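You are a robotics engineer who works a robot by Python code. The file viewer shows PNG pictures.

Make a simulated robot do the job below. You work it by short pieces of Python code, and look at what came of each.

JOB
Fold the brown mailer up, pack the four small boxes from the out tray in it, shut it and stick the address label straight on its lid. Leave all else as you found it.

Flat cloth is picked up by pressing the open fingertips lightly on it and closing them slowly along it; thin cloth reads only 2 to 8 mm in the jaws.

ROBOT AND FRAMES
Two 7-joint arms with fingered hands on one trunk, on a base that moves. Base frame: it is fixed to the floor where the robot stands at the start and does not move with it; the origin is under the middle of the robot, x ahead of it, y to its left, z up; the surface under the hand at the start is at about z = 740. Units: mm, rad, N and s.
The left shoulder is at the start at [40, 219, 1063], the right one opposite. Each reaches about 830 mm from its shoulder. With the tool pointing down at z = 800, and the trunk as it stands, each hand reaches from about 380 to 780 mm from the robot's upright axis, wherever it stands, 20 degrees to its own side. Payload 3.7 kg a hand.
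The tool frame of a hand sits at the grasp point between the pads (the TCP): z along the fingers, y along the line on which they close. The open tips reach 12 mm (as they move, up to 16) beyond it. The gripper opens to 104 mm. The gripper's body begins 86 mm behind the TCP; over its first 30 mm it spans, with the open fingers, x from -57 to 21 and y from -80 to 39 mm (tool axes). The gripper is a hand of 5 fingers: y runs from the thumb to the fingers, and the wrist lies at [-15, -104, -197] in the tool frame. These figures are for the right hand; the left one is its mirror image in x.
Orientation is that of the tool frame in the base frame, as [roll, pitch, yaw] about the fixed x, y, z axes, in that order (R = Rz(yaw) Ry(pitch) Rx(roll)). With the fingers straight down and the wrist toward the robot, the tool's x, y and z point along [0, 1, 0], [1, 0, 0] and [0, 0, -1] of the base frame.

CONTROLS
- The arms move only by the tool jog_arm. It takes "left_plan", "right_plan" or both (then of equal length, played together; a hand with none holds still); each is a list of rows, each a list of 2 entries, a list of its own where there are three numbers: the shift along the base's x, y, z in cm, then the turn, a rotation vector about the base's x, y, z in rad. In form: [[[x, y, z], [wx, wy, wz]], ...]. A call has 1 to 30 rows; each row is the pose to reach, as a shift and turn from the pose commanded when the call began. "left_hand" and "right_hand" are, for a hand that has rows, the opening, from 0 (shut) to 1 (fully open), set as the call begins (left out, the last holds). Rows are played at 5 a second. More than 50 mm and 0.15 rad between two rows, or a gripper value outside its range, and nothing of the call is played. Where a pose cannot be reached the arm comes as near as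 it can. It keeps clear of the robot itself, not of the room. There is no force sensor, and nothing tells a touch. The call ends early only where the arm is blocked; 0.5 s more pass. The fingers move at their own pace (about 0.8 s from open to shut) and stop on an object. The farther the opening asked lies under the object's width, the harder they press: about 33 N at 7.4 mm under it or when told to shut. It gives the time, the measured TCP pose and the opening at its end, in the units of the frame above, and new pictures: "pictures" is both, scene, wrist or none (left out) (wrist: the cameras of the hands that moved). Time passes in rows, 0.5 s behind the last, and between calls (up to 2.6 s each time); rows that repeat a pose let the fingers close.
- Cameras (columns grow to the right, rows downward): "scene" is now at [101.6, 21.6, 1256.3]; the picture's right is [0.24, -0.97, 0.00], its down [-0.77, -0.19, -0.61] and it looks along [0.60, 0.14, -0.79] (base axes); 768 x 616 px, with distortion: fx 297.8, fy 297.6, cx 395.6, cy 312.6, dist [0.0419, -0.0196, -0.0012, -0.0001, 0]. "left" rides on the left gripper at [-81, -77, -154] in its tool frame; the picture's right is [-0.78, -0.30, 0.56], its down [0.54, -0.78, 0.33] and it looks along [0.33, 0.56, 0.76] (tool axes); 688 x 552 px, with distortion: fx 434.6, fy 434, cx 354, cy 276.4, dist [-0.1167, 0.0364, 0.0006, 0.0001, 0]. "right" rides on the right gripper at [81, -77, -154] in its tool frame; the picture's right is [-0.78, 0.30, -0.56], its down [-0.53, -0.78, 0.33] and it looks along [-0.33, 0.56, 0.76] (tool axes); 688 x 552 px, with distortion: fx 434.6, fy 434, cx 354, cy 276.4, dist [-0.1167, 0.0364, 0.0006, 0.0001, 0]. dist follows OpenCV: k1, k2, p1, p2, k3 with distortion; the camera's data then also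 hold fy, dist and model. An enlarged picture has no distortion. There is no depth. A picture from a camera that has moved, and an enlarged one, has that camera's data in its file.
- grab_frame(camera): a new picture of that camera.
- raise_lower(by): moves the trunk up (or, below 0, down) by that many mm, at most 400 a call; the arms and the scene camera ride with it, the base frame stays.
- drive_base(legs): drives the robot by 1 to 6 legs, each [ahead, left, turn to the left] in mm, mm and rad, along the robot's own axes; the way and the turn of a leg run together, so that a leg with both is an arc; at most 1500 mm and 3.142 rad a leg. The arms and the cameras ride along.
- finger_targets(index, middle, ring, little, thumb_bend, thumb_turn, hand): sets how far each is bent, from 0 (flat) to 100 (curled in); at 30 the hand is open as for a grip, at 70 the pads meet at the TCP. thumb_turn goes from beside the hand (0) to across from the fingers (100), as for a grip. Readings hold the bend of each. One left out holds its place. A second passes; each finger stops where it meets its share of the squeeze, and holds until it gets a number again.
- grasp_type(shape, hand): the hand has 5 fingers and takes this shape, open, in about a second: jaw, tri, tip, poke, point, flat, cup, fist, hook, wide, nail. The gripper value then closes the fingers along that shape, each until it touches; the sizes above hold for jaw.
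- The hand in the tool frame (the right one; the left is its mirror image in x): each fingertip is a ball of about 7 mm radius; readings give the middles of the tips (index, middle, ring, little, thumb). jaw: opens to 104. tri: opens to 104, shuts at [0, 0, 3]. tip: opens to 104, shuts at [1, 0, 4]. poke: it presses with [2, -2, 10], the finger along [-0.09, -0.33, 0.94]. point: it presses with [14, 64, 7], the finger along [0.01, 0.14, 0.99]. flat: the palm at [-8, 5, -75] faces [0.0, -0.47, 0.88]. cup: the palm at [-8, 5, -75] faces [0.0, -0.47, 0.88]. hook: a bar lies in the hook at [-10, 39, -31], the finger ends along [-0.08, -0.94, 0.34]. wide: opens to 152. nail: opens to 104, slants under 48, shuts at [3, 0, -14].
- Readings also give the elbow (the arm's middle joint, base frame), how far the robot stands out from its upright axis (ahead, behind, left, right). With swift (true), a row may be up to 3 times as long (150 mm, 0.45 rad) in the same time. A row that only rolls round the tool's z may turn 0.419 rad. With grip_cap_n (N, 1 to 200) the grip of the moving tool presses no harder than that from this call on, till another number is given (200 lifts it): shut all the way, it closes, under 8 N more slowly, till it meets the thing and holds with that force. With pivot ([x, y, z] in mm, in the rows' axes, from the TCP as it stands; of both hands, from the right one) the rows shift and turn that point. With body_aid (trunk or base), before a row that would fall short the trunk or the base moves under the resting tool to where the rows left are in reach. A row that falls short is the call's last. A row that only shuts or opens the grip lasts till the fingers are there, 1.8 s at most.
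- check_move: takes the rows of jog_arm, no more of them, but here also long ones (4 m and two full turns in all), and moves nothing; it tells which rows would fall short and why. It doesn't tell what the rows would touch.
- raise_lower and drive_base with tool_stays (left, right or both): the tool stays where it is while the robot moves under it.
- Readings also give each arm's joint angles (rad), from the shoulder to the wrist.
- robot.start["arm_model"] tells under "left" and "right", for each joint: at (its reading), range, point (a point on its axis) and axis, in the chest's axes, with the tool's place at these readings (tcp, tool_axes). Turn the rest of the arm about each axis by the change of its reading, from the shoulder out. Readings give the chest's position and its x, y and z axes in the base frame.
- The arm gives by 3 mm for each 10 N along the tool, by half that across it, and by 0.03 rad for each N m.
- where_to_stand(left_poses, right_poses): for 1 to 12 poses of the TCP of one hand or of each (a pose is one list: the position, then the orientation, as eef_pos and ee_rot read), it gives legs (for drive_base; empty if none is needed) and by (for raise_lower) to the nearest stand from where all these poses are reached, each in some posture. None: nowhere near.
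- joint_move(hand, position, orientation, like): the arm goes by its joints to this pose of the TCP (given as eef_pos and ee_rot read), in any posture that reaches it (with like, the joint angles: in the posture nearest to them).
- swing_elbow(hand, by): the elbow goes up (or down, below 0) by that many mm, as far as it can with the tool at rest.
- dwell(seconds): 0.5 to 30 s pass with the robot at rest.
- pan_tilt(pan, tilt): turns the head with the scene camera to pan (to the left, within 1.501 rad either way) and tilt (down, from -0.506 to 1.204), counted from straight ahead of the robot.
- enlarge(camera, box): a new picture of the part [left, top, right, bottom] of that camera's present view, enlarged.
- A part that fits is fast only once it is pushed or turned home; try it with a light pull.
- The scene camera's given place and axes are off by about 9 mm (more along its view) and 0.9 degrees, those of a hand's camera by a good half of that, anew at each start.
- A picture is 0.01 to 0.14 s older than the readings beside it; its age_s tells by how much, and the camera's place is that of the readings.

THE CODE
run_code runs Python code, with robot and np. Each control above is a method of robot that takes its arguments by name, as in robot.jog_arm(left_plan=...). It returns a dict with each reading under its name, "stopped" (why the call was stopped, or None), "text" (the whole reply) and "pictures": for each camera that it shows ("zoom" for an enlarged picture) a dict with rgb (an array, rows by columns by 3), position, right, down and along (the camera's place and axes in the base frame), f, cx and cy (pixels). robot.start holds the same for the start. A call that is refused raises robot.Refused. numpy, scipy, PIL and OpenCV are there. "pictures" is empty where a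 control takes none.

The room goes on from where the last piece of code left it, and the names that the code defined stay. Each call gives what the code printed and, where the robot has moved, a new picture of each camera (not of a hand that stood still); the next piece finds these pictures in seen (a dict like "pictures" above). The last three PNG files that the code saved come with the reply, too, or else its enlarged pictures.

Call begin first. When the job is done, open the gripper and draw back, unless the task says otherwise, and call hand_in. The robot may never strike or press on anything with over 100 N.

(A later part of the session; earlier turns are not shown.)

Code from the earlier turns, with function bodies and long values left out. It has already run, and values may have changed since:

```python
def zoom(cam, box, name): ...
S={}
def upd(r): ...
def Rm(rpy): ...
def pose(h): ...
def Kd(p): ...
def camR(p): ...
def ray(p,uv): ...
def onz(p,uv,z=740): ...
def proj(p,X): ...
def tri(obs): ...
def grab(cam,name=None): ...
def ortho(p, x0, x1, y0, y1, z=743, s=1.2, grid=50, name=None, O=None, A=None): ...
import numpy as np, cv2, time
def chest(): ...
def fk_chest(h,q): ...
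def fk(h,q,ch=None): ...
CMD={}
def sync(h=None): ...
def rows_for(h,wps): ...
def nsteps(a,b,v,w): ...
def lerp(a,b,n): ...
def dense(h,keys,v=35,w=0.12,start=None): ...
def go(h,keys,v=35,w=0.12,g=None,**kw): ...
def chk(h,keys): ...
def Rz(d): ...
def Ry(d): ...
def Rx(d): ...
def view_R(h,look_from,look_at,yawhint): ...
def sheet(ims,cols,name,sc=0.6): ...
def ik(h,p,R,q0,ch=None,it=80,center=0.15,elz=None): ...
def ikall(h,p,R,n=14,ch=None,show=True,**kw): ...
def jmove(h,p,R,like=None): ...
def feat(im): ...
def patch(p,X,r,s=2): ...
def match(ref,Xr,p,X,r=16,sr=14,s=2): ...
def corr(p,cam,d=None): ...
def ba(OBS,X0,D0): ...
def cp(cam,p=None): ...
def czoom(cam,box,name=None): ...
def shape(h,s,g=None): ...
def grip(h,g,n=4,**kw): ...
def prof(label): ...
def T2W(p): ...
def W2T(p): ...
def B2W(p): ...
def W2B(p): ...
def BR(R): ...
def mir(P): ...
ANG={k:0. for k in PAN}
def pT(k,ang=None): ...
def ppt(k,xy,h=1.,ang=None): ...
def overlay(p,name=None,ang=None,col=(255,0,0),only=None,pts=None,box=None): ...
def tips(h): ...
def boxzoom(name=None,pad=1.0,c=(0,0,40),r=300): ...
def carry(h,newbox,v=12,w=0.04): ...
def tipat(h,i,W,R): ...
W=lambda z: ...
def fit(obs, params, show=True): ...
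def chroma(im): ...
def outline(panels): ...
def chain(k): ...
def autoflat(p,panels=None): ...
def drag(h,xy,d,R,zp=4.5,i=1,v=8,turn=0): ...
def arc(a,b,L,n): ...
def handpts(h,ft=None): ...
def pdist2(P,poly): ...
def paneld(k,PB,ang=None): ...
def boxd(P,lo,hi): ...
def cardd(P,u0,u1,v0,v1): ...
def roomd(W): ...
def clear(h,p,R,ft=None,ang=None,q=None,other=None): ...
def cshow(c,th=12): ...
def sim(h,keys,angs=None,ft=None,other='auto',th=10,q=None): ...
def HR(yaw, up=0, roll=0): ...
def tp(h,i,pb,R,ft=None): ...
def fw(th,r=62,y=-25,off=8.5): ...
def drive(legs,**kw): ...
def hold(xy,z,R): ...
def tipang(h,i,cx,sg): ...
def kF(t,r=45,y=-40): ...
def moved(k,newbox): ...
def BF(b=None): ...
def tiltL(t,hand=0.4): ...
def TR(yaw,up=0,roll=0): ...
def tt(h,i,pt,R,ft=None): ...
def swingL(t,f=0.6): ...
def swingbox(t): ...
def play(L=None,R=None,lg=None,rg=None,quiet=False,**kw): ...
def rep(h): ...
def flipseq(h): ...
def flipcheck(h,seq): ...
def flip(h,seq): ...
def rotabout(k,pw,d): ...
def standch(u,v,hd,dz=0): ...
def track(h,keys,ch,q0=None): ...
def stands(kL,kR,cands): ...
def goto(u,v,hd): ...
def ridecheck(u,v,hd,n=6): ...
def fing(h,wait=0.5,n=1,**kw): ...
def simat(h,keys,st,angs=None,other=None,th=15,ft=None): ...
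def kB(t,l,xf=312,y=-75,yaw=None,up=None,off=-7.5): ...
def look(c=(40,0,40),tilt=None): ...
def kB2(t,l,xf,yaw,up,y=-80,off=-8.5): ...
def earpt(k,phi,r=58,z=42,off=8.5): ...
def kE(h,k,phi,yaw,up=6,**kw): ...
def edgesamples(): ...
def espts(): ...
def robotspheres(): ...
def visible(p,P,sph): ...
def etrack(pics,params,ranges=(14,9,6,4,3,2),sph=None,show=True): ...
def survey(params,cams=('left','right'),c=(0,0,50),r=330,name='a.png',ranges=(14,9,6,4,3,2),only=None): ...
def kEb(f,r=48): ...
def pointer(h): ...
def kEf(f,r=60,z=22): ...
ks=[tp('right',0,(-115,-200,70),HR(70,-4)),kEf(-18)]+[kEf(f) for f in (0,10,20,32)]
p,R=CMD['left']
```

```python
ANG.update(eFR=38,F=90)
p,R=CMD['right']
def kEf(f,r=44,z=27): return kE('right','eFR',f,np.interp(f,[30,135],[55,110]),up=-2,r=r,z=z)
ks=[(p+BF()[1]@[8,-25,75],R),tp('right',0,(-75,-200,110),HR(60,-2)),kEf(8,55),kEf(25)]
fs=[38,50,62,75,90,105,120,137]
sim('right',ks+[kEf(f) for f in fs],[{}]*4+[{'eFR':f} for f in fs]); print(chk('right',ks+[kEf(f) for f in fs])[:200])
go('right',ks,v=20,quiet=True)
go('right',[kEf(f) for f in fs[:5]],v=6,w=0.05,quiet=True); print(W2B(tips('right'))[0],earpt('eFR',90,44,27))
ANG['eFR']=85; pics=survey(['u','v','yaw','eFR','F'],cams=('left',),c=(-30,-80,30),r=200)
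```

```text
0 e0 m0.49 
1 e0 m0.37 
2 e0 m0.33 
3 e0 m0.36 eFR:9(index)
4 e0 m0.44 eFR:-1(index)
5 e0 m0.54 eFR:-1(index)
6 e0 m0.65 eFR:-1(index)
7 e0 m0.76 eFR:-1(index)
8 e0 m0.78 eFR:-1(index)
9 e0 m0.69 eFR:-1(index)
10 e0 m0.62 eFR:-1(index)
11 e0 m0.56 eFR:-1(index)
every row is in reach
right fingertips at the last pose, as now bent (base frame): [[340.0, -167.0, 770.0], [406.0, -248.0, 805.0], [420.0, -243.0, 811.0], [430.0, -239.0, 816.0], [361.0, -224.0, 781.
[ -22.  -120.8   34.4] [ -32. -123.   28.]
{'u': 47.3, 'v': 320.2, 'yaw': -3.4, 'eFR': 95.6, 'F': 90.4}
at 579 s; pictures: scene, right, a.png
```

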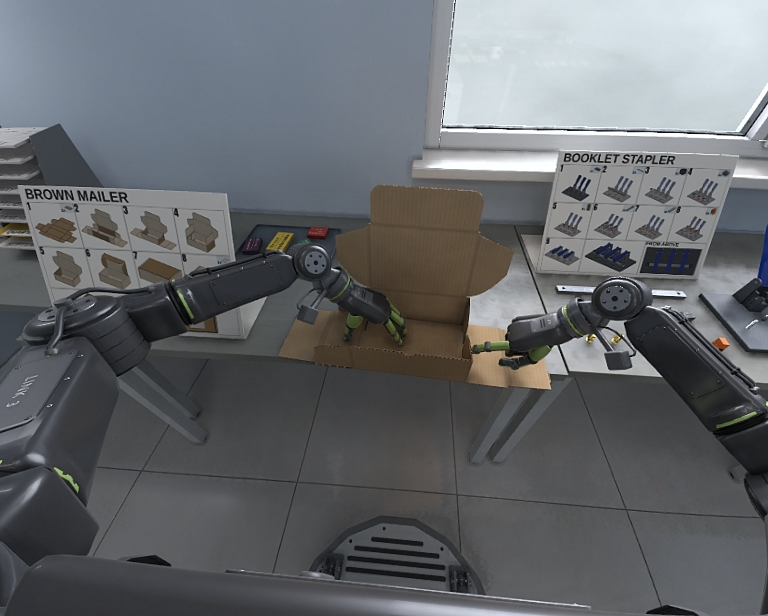

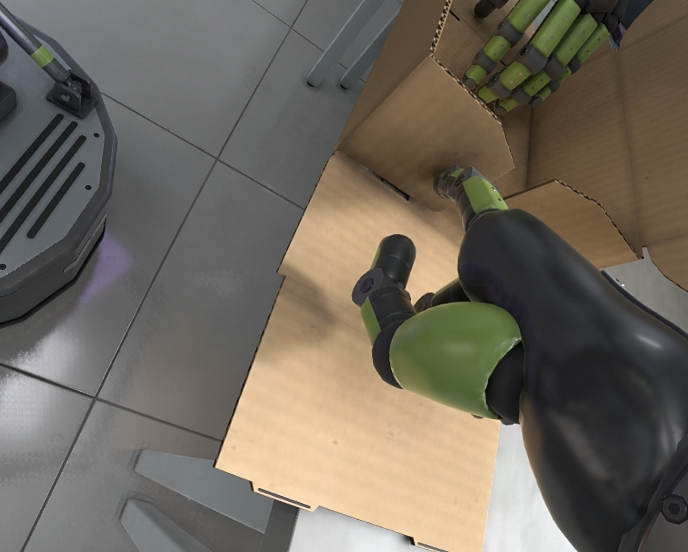

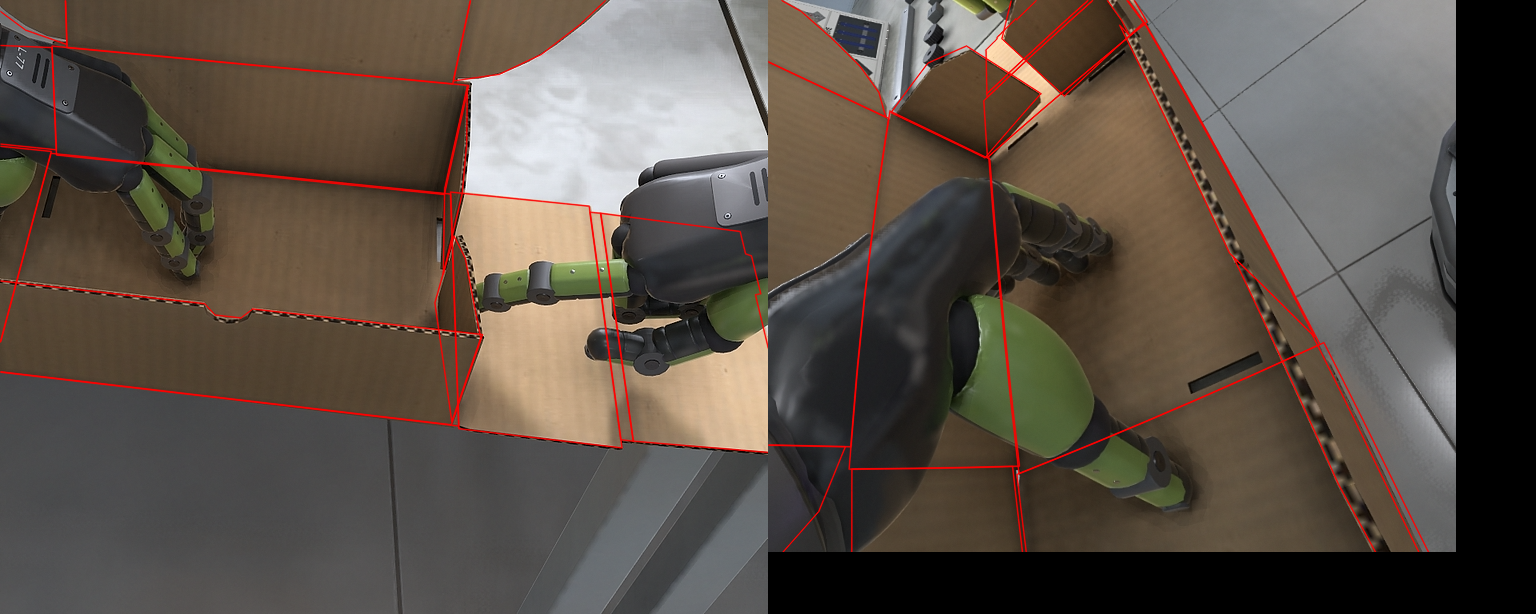

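```python
go('right',[kEf(f,40) for f in (102,115,128)],v=6,w=0.05,quiet=True); print(W2B(tips('right'))[0],earpt('eFR',128,40,27))
ANG['eFR']=128; etrack([boxzoom(c=(-30,-80,30),r=200),cp('left'),cp('right')],['eFR','F'])
if ANG['eFR']<127:
    go('right',[kEf(128+130-ANG['eFR'],40)],v=5,quiet=True); ANG['eFR']=130; etrack([boxzoom(c=(-30,-80,30),r=200),cp('left'),cp('right')],['eFR','F'])
go('right',[kEf(f,38) for f in (115,95,75,55)],v=9,w=0.06,quiet=True)
ANG['eFR']=92; pics=survey(['u','v','yaw','eFR','F','eBR','B'],cams=('left',),c=(-30,-80,30),r=200)
```

```text
[ -49.5 -112.7   15.3] [-39.  -96.6  27.7]
{'eFR': 112.4, 'F': 84.3}
{'eFR': 101.9, 'F': 90.9}
{'u': 47.1, 'v': 321.5, 'yaw': -4.2, 'eFR': 104.6, 'F': 78.0, 'eBR': 92.9, 'B': 82.1}
at 590 s; pictures: scene, right, a.png
```

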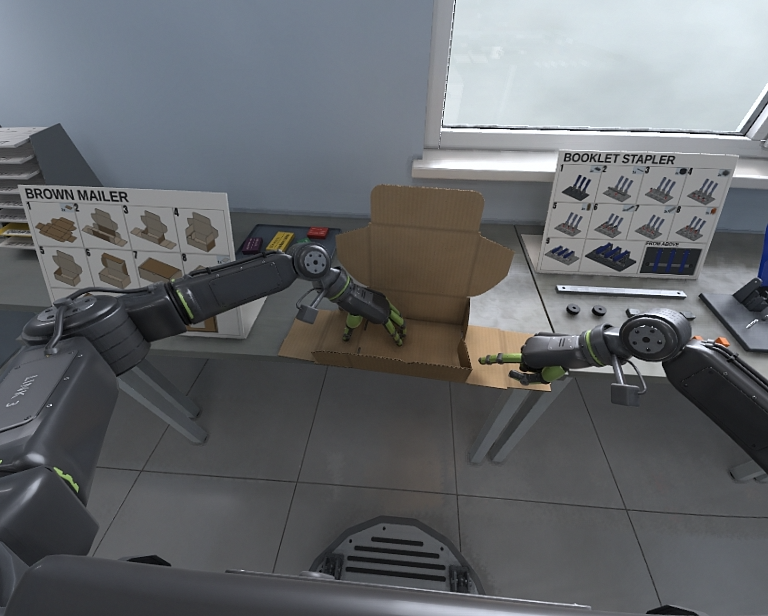

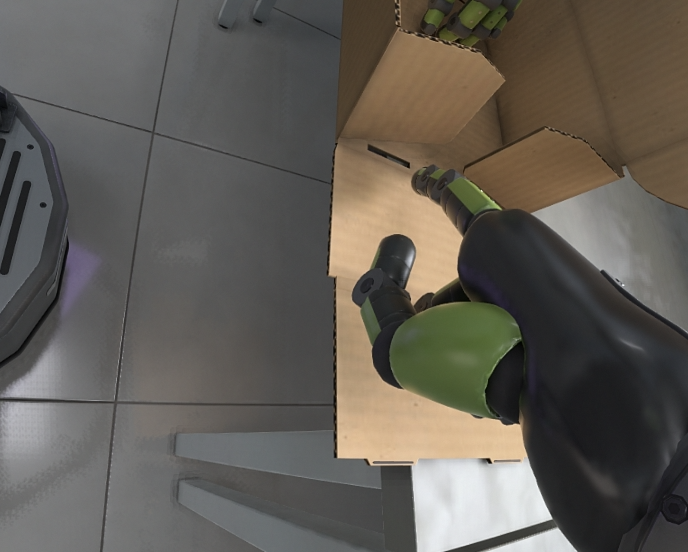

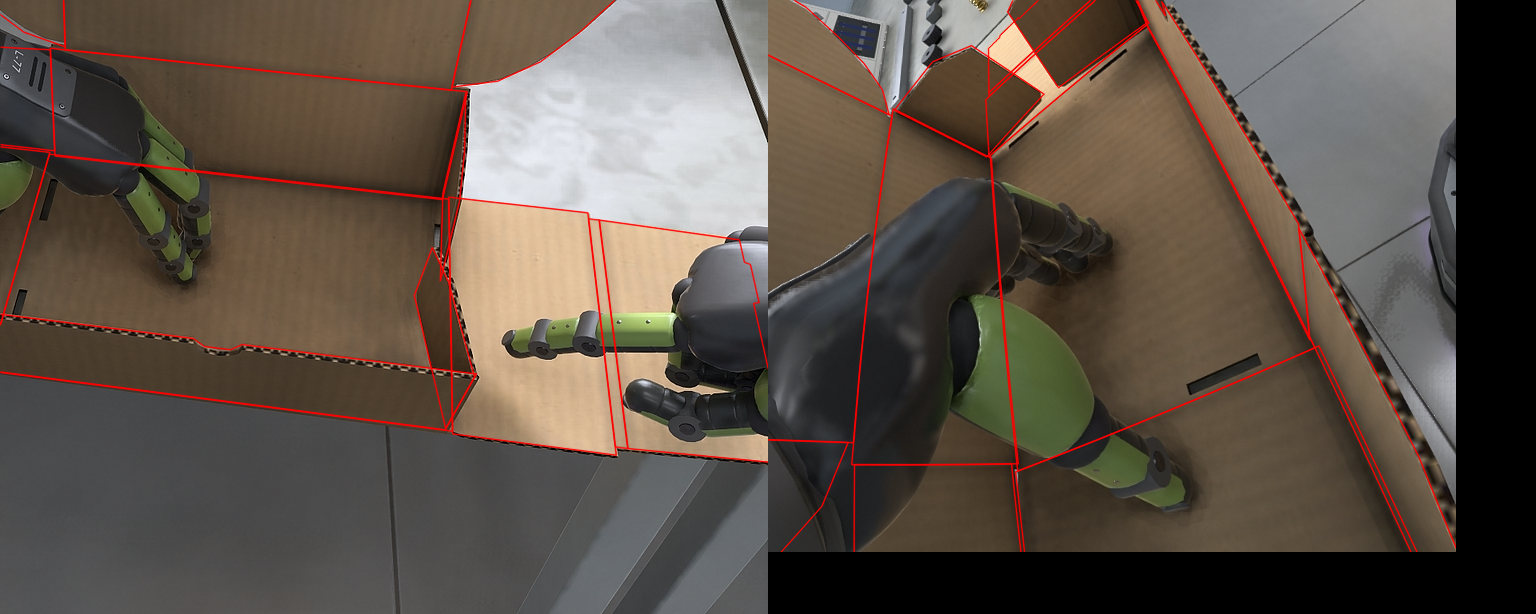

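```python
Rv_=HR(90,-32)
def kEi(f,r=52,z=56): return tp('right',0,earpt('eFR',f,r,z,off=-8.5),Rv_)
p,R=CMD['right']
k0=kEi(118); ks=[(p+[0,0,90],R),(k0[0]+[0,0,60],Rv_),k0,kEi(104),kEi(86)]
sim('right',ks,[{}]*4+[{'eFR':86}]); 
go('right',ks[:3],v=20,quiet=True); go('right',ks[3:],v=4,quiet=True); print(W2B(tips('right'))[0],earpt('eFR',86,52,56,-8.5))
go('right',[kEi(104),(kEi(104)[0]+[0,0,70],Rv_)],v=10,quiet=True)
ANG['eFR']=90; pics=survey(['u','v','yaw','eFR','F','eBR','B'],cams=('left','right'),c=(-30,-80,30),r=200)
```

```text
0 e0 m0.53 
1 e0 m0.39 
2 e0 m0.53 eFR:3(index)
3 e0 m0.53 eFR:-6(index)
4 e0 m0.53 eFR:-5(index)
[ -37.3 -108.2   67.5] [ -36.4 -109.6   66.7]
{'u': 46.8, 'v': 319.9, 'yaw': -4.2, 'eFR': 93.0, 'F': 78.9, 'eBR': 93.9, 'B': 81.9}
at 598 s; pictures: scene, right, a.png
```

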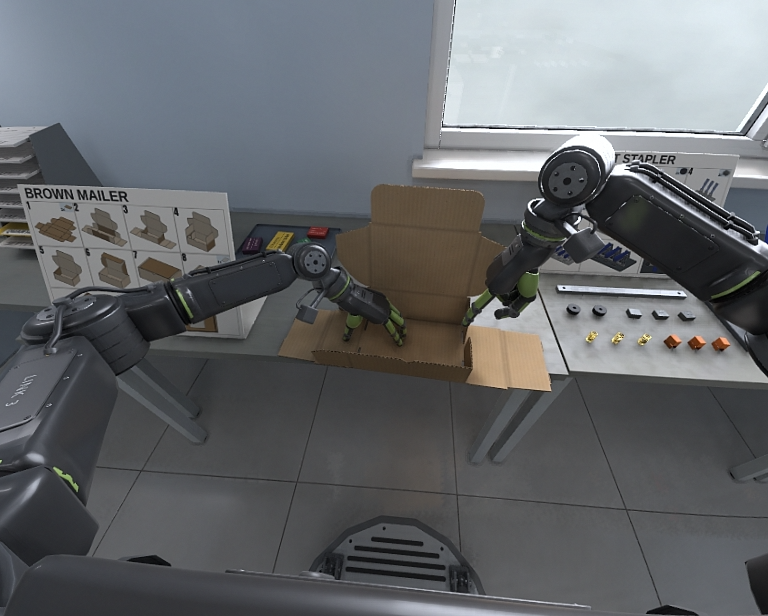

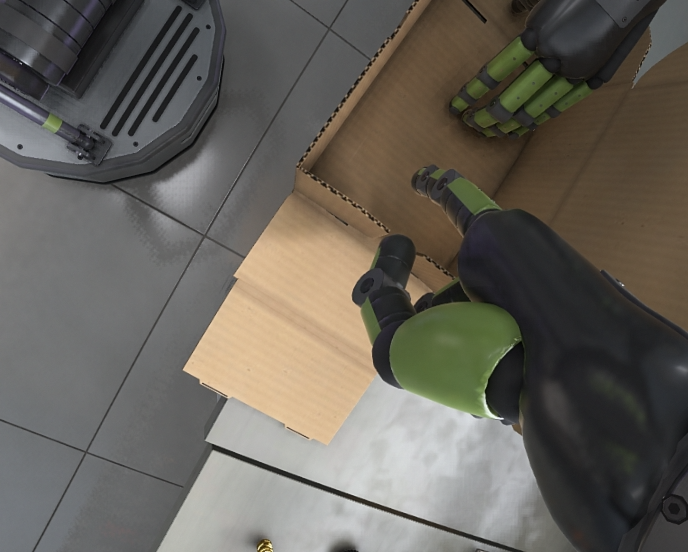

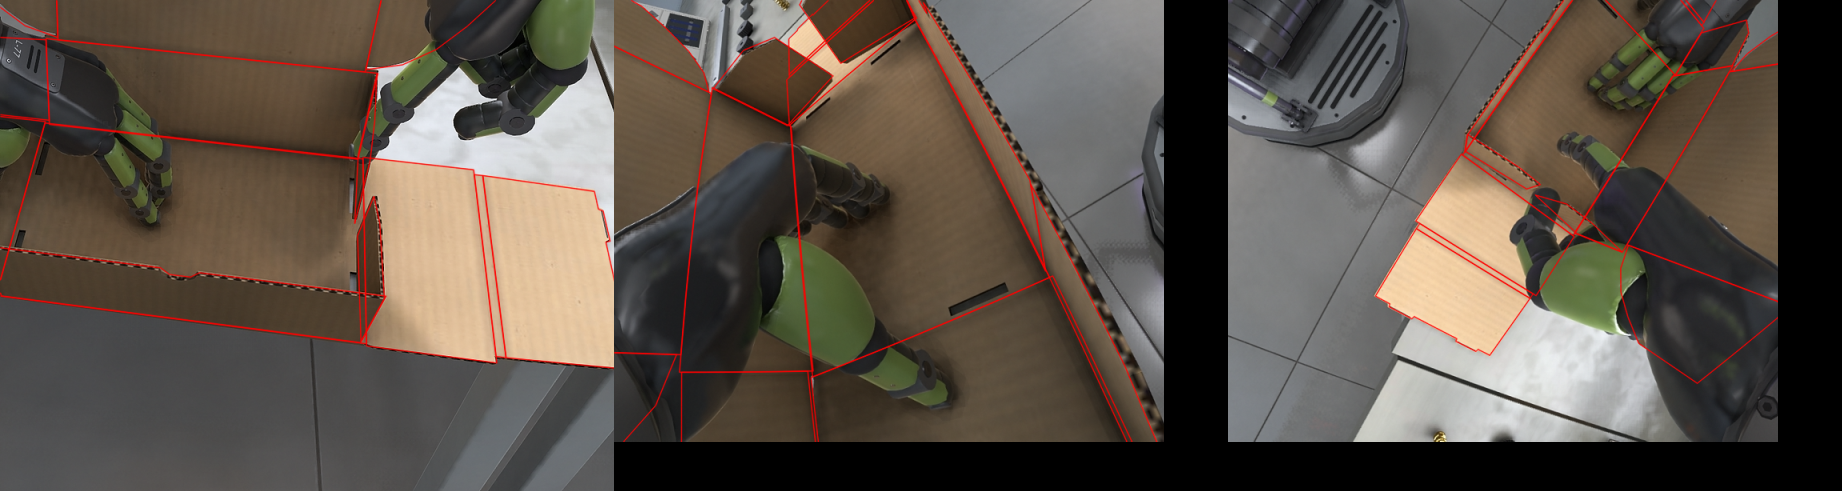

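```python
def kEi(k,f,R,r=54,z=56): return tp('right',0,earpt(k,f,r,z,off=-8.5),R)
Rb_=HR(55,-30)
up_=lambda k,d:(k[0]+[0,0,d],k[1])
ks=[kEi('eFR',104,Rv_),kEi('eFR',76,Rv_),kEi('eFR',102,Rv_),up_(kEi('eFR',102,Rv_),45),up_(kEi('eBR',108,Rb_),45),kEi('eBR',108,Rb_),kEi('eBR',91,Rb_),kEi('eBR',108,Rb_),up_(kEi('eBR',108,Rb_),60)]
sim('right',ks,th=20)
go('right',ks[:1],v=15,quiet=True); go('right',ks[1:3],v=5,quiet=True); go('right',ks[3:6],v=15,quiet=True); go('right',ks[6:8],v=4,quiet=True)
go('right',[ks[8],tp('right',0,(-60,-230,170),HR(70,-10))],v=20,quiet=True)
ANG['eFR']=90;ANG['eBR']=90; pics=survey(['u','v','yaw','eFR','F','eBR','B','dR','lid'],cams=('left','right'),c=(-30,-80,30),r=200)
```

```text
0 e0 m0.51 eFR:3(index)
1 e0 m0.52 eFR:-2(index)
2 e0 m0.53 eFR:1(index)
3 e0 m0.47 
4 e0 m0.53 
5 e0 m0.59 eBR:6(index)
6 e0 m0.57 eBR:-8(index)
7 e0 m0.57 eBR:6(index)
8 e0 m0.48 
{'u': 46.3, 'v': 320.4, 'yaw': -4.1, 'eFR': 92.1, 'F': 80.1, 'eBR': 89.0, 'B': 82.2, 'dR': -0.1, 'lid': -1.9}
at 610 s; pictures: scene, right, a.png
```

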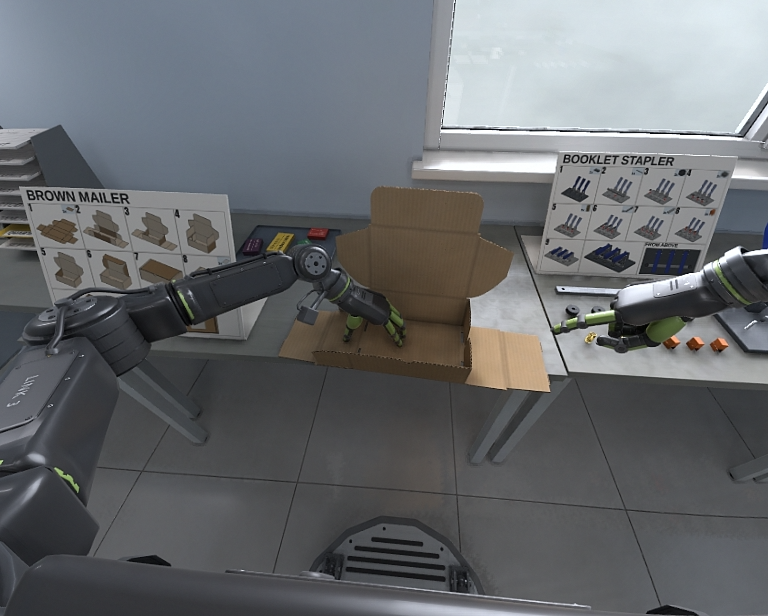

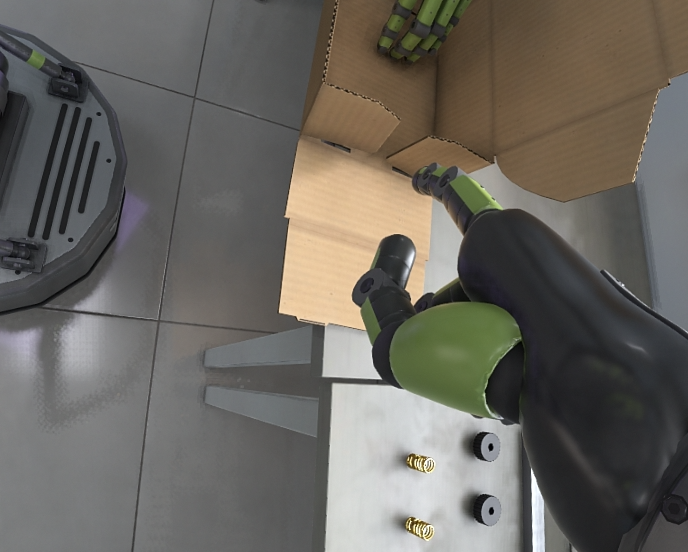

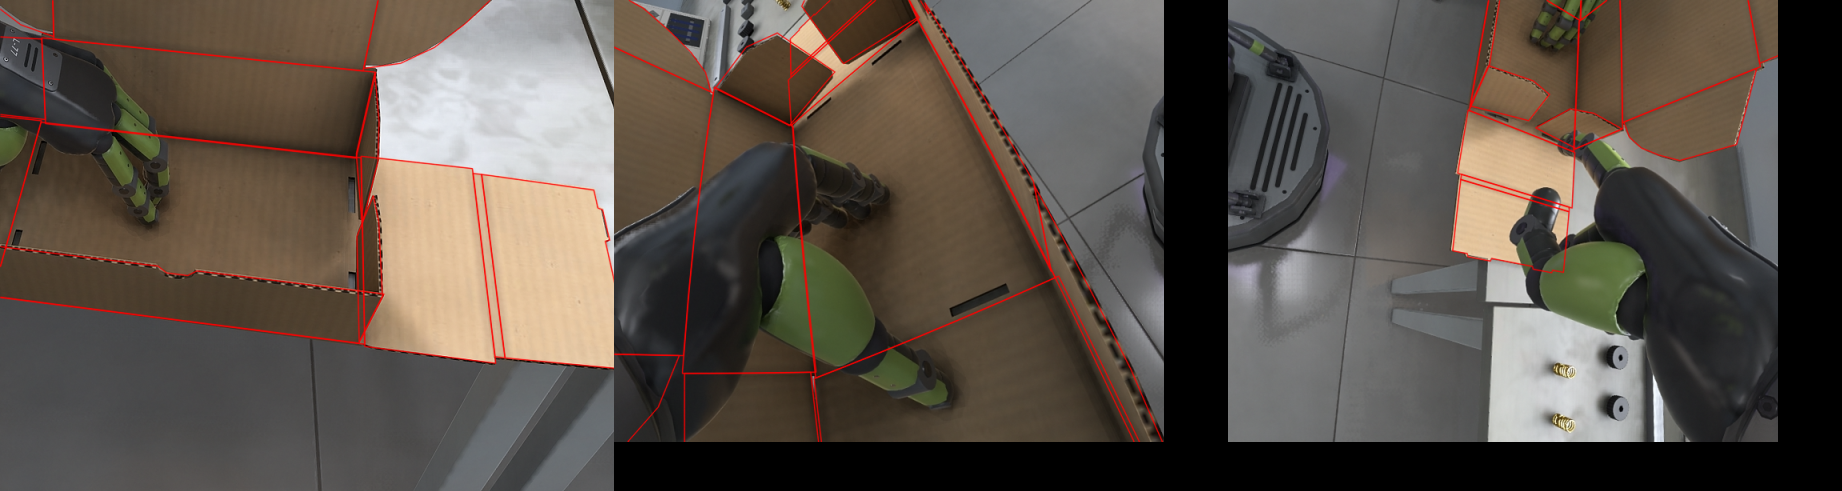

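```python
RLh=HR(-85,-1)
def rehold(h,xy,R,z=7,lift=26):
    p,Rc=CMD[h]; pb=W2B(p); go(h,[(B2W([pb[0],pb[1],lift]),Rc),hold(xy,lift,R)],v=12,quiet=True); go(h,[hold(xy,z,R)],v=4)
rehold('left',(-5,15),RLh)
def kS(h,t,r=64,x=-58,yaw=45,up=None,off=8.5):
    k='SR' if h=='right' else 'SL'; sg=-1 if h=='right' else 1
    pb=ppt(k,(x,sg*(118+r)),1-off,dict(ANG,**{k:t}))[0]
    return tp(h,0,pb,HR(-sg*yaw,up if up is not None else np.interp(t,[0,25,60,92],[46,42,25,12])))
ts=[0,12,25,40,55,70,82,92]
ks=[tp('right',0,(-125,-215,70),HR(45,25)),tp('right',0,(-115,-200,-22),HR(45,46)),kS('right',-12)]+[kS('right',t,x=np.interp(t,[20,70],[-58,-35]),yaw=np.interp(t,[20,80],[45,75])) for t in ts]
sim('right',ks,[{}]*3+[{'SR':t} for t in ts]); print(chk('right',ks)[:300])
```

```text
left B [-4.1 14.9 14.2] err [ 0.9 -0.1  7.2] rot 1.2 w 102.7 q 1.28 0.46 -1.50 1.42 1.74 -0.95 -0.74
0 e36 m0.02 
1 e350 m0.02 
2 e414 m0.02 
3 e394 m0.02 SR:-3(index) TR:-3(index) IR:-1(index)
4 e369 m0.02 SR:-1(index) TR:-0(index) IR:1(index)
5 e340 m0.02 SR:-1(index) TR:3(index) IR:4(index)
6 e360 m0.02 SR:-1(index) TR:4(index) IR:6(index)
7 e262 m0.02 SR:-1(index) TR:6(index) IR:8(index)
8 e0 m0.38 SR:-1(index) TR:7(index)
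9 e0 m0.68 SR:-1(index) TR:8(index)
10 e0 m0.71 SR:-1(index) eFR:2(index) TR:8(index)
every row is in reach
right fingertips at the last pose, as now bent (base frame): [[347.0, -202.0, 807.0], [352.0, -311.0, 818.0], [367.0, -317.0, 823.0], [377.0, -320.0, 826.0], [331.0, -260.0, 803.0]]
at 614 s; pictures: scene, left
```

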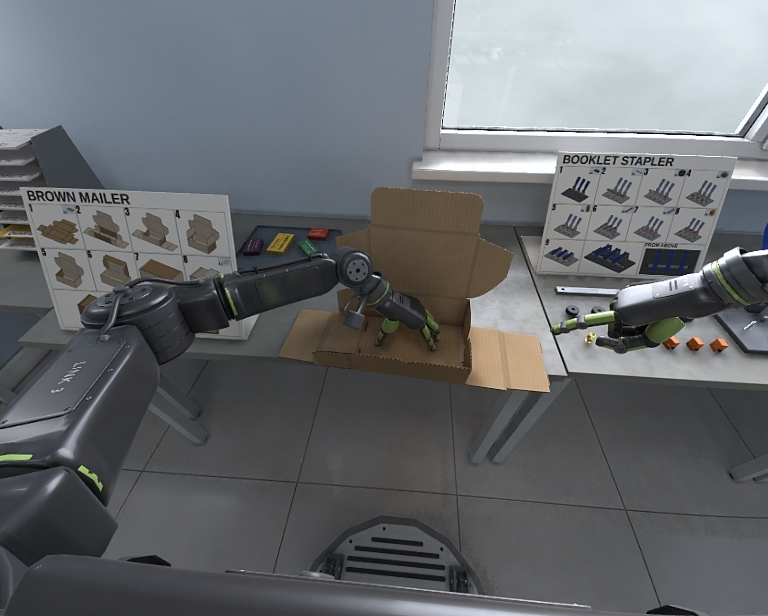

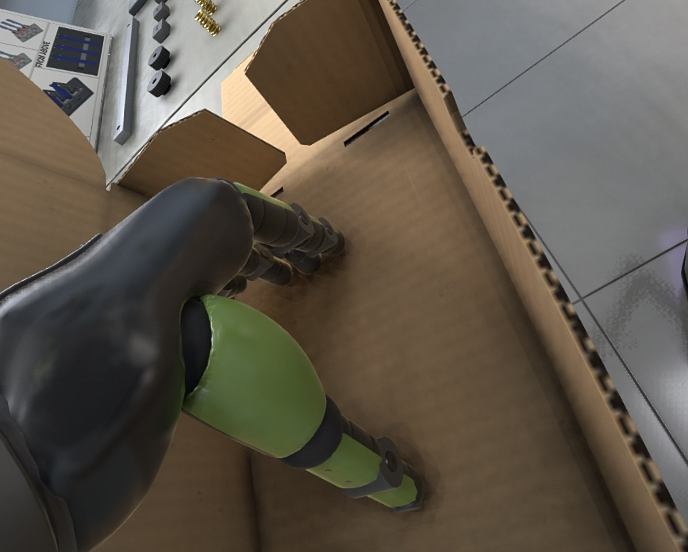

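```python
go('right',ks[:3],v=22); print(S['right_elbow'],W2B(tips('right'))[0])
go('right',ks[3:8],v=7,w=0.05); print(W2B(tips('right'))[0])
ANG['SR']=48; pics=survey(['u','v','yaw','SR','IR','eFR','F','eBR','B'],cams=('left',),c=(-30,-120,40),r=240)
```

```text
right B [ -84.8 -220.2 -104.5] err [-0.8  0.8  2.5] rot 0.1 w 46.4 q -0.29 0.23 0.27 1.62 1.83 -0.96 -1.70
[-99.1, -452.8, 767.9] [ -58.8 -178.   -18.2]
right B [ -64.7 -232.4  -15.5] err [ 0.8 -0.5  2.4] rot 0.4 w 47.4 q -0.07 0.64 0.09 1.83 1.60 -1.11 -1.09
[ -37.7 -162.    50.4]
{'u': 47.9, 'v': 320.0, 'yaw': -3.9, 'SR': 57.2, 'IR': -0.6, 'eFR': 93.8, 'F': 79.9, 'eBR': 89.8, 'B': 83.1}
at 624 s; pictures: scene, right, a.png
```

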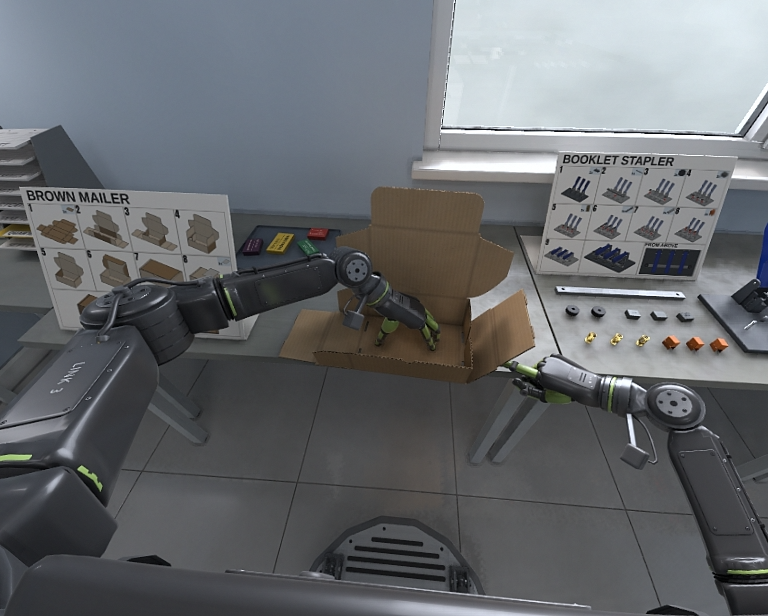

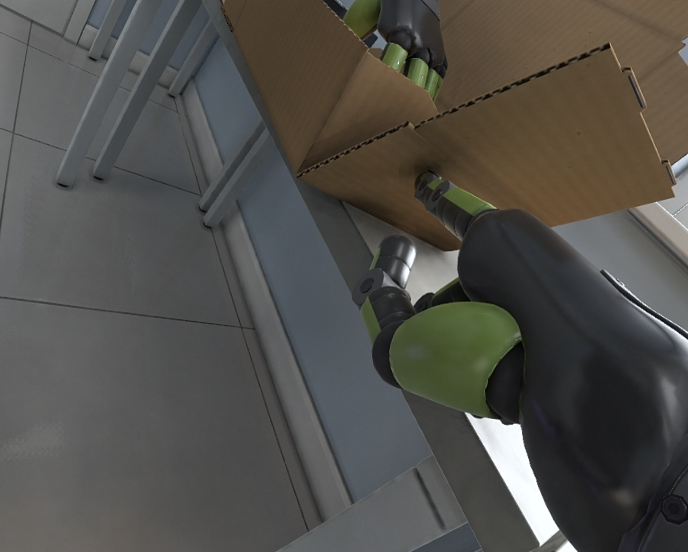

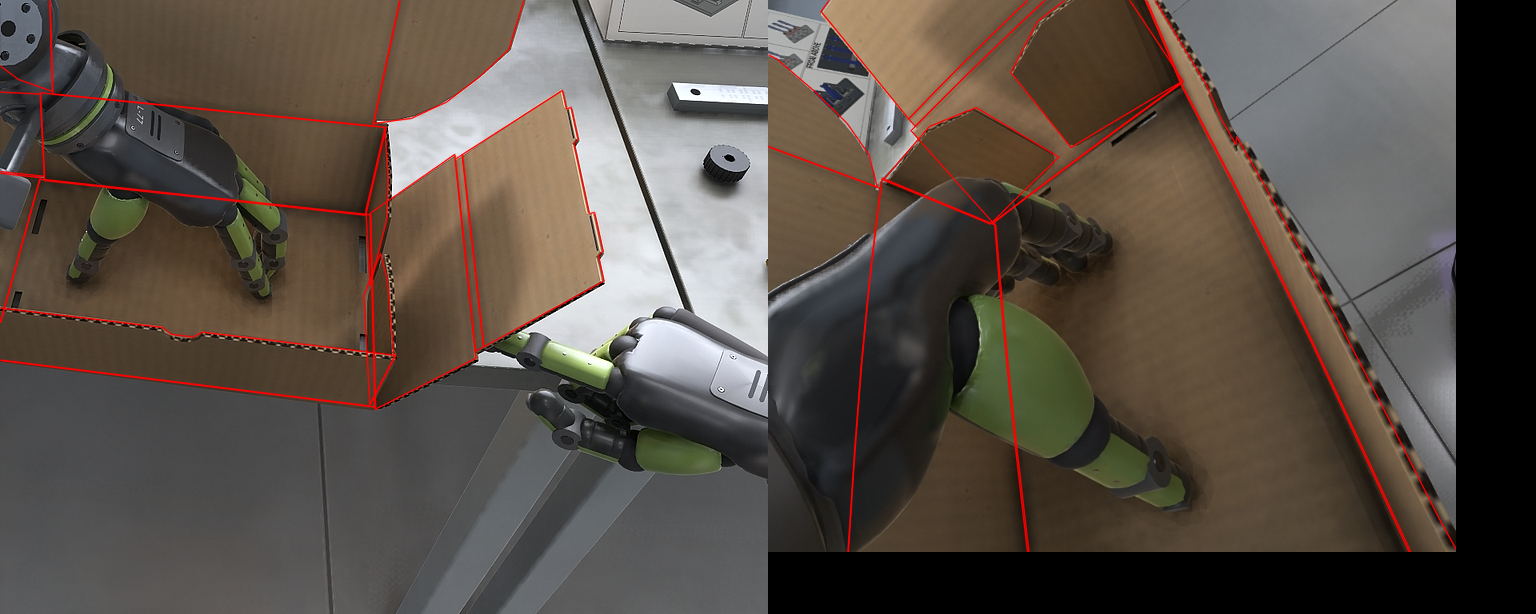

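```python
go('right',[kS('right',t,x=-30,yaw=75) for t in (70,80,88)],v=7,w=0.05); 
ANG['SR']=87; etrack([boxzoom(c=(-30,-120,40),r=240),cp('left')],['SR','IR'])
go('right',[kS('right',t,x=-30,yaw=75,up=15) for t in (70,50)]+[tp('right',0,(-40,-250,70),HR(80,12)),tp('right',0,(-30,-290,150),HR(85,15))],v=14,quiet=True)
shape('right','jaw'); upd(robot.grasp_type(shape='jaw',hand='right')); print(S['right_bend'],S['right_fingertips'])
rehold('left',(-5,88),RLh)
ANG['SR']=60; pics=survey(['u','v','yaw','SR','IR','eFR','F','eBR','B'],cams=('left',),c=(-30,-120,40),r=240)
```

```text
right B [ -44.3 -216.    20.9] err [0.7 0.2 2.7] rot 0.4 w 49.2 q 0.30 0.73 -0.17 1.78 1.50 -1.36 -0.92
{'SR': 91.3, 'IR': -1.3}
[33.0, 30.0, 30.0, 31.0, 35.0, 97.0] [[6.8, 54.2, 4.2], [-11.0, 59.3, 3.9], [-28.6, 59.0, 0.9], [-43.6, 57.0, -18.8], [0.1, -59.1, 1.2]]
left B [-3.2 88.  13.3] err [1.8 0.  6.3] rot 1.3 w 102.7 q 1.25 0.62 -1.44 1.44 1.81 -1.02 -0.90
{'u': 48.4, 'v': 320.7, 'yaw': -4.2, 'SR': 47.2, 'IR': 0.1, 'eFR': 95.7, 'F': 79.6, 'eBR': 93.5, 'B': 83.3}
at 638 s; pictures: scene, right, left, a.png
```

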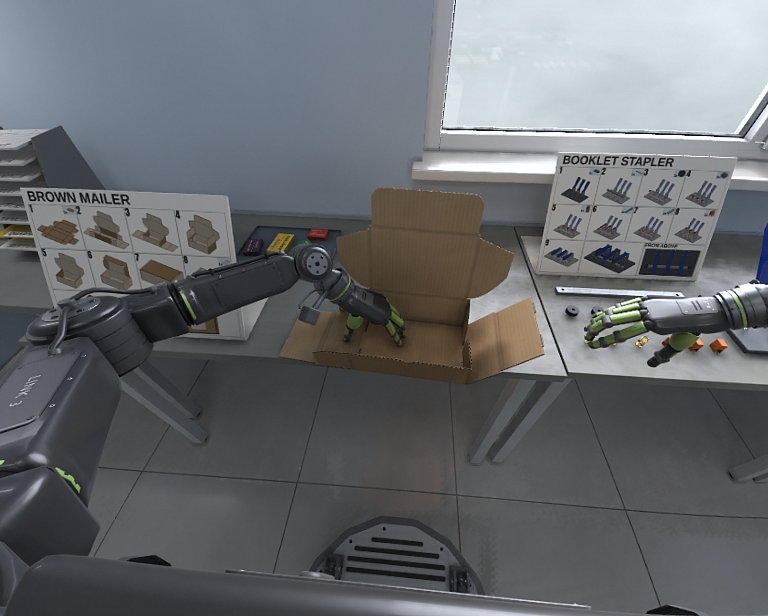

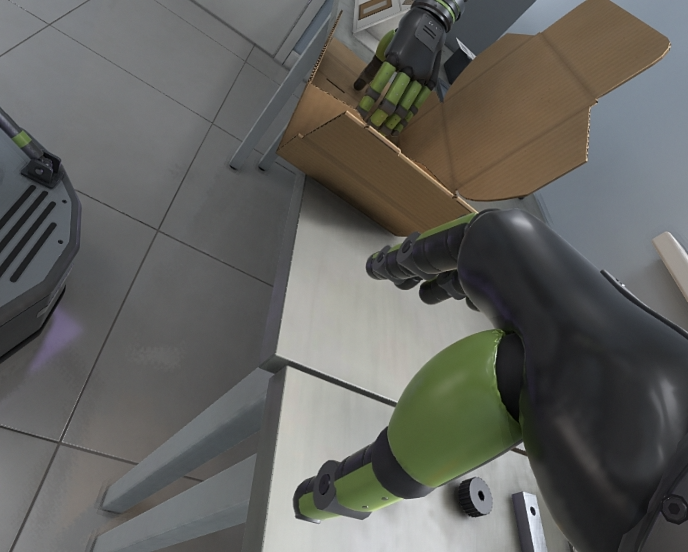

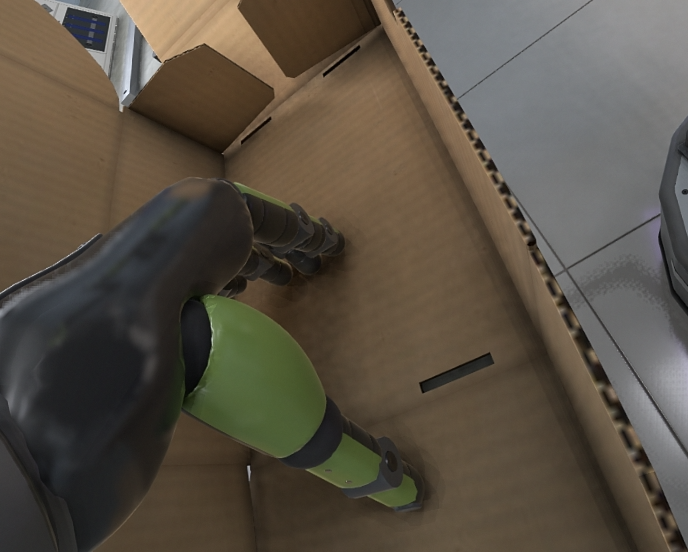

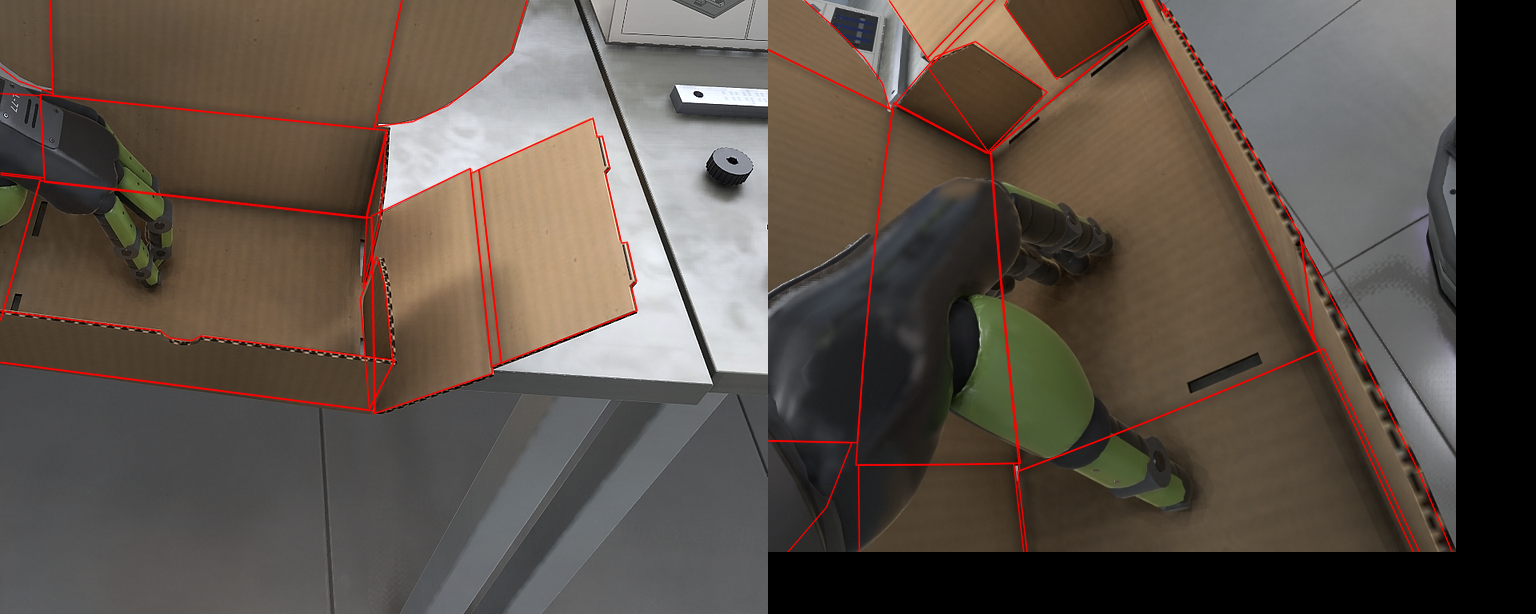

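```python
pointer('right')
def kW(k,t,R,y=-95,r=62,h='right'):
    xs=-1 if k=='F' else 1
    return tp(h,0,ppt(k,(xs*(76+r),y),-7.5,dict(ANG,**{k:t}))[0],R)
Rw=HR(93,4)
kb=[tp('right',0,(20,-260,170),HR(88,4)),tp('right',0,(110,-215,120),Rw),kW('B',65,Rw,y=-135),kW('B',65,Rw),kW('B',93,Rw),kW('B',68,Rw),kW('B',68,Rw,y=-135),tp('right',0,(110,-215,120),Rw),tp('right',0,(20,-260,190),HR(80,4))]
sim('right',kb,[{}]*4+[{'B':92}]*5,th=18); print(chk('right',kb)[:200])
Rf=HR(45,-10)
kf=[tp('right',0,(-120,-110,170),Rf),kW('F',62,Rf,y=-70),kW('F',89.5,Rf,y=-70),kW('F',62,Rf,y=-70),tp('right',0,(-120,-110,150),Rf)]
sim('right',kf,[{}]*2+[{'F':90}]*3,th=18)
```

```text
[1.0, 100.0, 100.0, 87.0, 100.0, 85.0] [12.4, 96.4, -24.4]
0 e0 m0.32 
1 e14 m0.30 
2 e0 m0.18 
3 e0 m0.37 SR:15(thumb)
4 e0 m0.52 IR:-9(thumb) TR:-4(thumb) B:-2(index) SR:0(thumb) eBR:1(index) dR:3(index) lid:3(index)
5 e0 m0.44 SR:13(thumb) IR:16(thumb) TR:16(thumb)
6 e0 m0.31 
7 e11 m0.02 
8 e1589 m0.02 
right hand would fall short: row 2, 8 (row 2: the arm is stretched; short by 9.0 mm and 0.0 rad; another posture of the arm reaches the last pose; with body_aid the robot looks for a place from which 
0 e10 m0.02 
1 e0 m0.06 F:18(index)
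2 e0 m0.14 F:-0(index)
3 e0 m0.06 
4 e18 m0.02
at 644 s; pictures: scene, right
```

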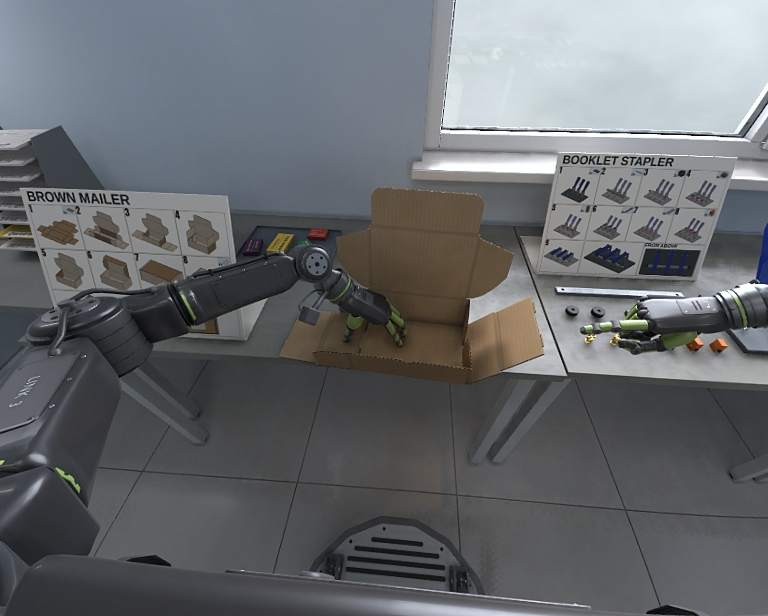

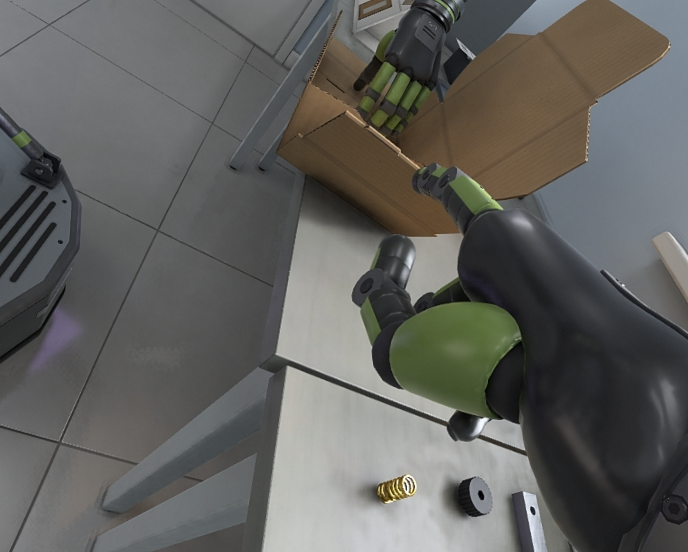

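```python
Rt=HR(35,-35)
def kT(x,z=283,y=-60): return tp('right',0,(x,y,z),Rt)
print(ppt('tuck',(376,-60)))
kb=[tp('right',0,(-20,-230,260),HR(70,-10)),kT(40,345,-90),kT(145,335),kT(145),kT(86)]
sim('right',kb,[{}]*4+[{'B':90,'lid':0}],th=25); print(chk('right',kb)[:200])
Rf=HR(68,-8)
kf=[tp('right',0,(-120,-110,190),Rf),kW('F',62,Rf,y=-60),kW('F',89.5,Rf,y=-60)]
sim('right',kf,[{}]*2+[{'F':90}],th=18)
```

```text
[[118.4 -60.  298. ]]
0 e0 m0.30 
1 e0 m0.14 
2 e17 m0.07 
3 e0 m0.14 tuck:14(index)
4 e0 m0.20 tuck:-3(index)
right hand would fall short: row 3 (row 3: joint 4, 6 at its end (1 is at the shoulder); short by 14.0 mm and 0.0 rad; another posture of the arm reaches the last pose; with body_aid the robot looks f
0 e0 m0.23 
1 e0 m0.27 F:17(ring) eFR:18(ring)
2 e0 m0.36 F:-0(index) eFR:10(middle) IR:15(little)
at 644 s; pictures: scene
```

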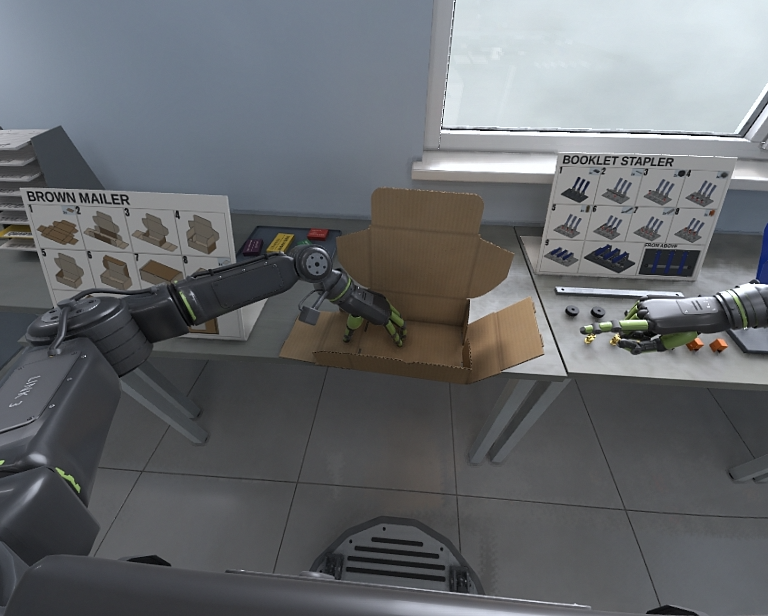

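```python
Rt=HR(50,-14)
kb=[tp('right',0,(-20,-230,260),HR(70,-5)),kT(60,325,-120),kT(145,322),kT(145,288),kT(89,288)]
sim('right',kb,[{}]*4+[{'B':90,'lid':0}],th=25)
go('right',kb[:4],v=22,quiet=True); go('right',kb[4:],v=5,quiet=True)
ANG.update(B=89,lid=0); etrack([boxzoom(c=(30,-60,130),r=300),cp('left')],['B','lid','tuck'])
go('right',[kT(140,288),kT(140,325),kT(40,325,-120)],v=15,quiet=True)
etrack([boxzoom(c=(30,-60,130),r=300),cp('left')],['B','lid','tuck'])
Rf=HR(62,-8)
kf=[tp('right',0,(-120,-110,190),Rf),kW('F',62,Rf,y=-60),kW('F',90,Rf,y=-60)]
go('right',kf[:2],v=22,quiet=True); go('right',kf[2:],v=4,quiet=True); go('right',kf[1::-1],v=15,quiet=True)
ANG['F']=88; pics=survey(['u','v','yaw','SR','eFR','F','eBR','B','lid'],cams=('left',),c=(-10,-100,70),r=260)
```

```text
0 e0 m0.36 
1 e0 m0.39 
2 e0 m0.44 
3 e0 m0.50 tuck:11(index)
4 e0 m0.51 tuck:-3(index)
{'B': 92.8, 'lid': -4.2, 'tuck': -0.9}
{'B': 93.3, 'lid': -5.1, 'tuck': -0.6}
{'u': 46.7, 'v': 320.4, 'yaw': -4.2, 'SR': 48.8, 'eFR': 95.3, 'F': 89.9, 'eBR': 94.5, 'B': 91.8, 'lid': -3.4}
at 667 s; pictures: scene, right, a.png
```

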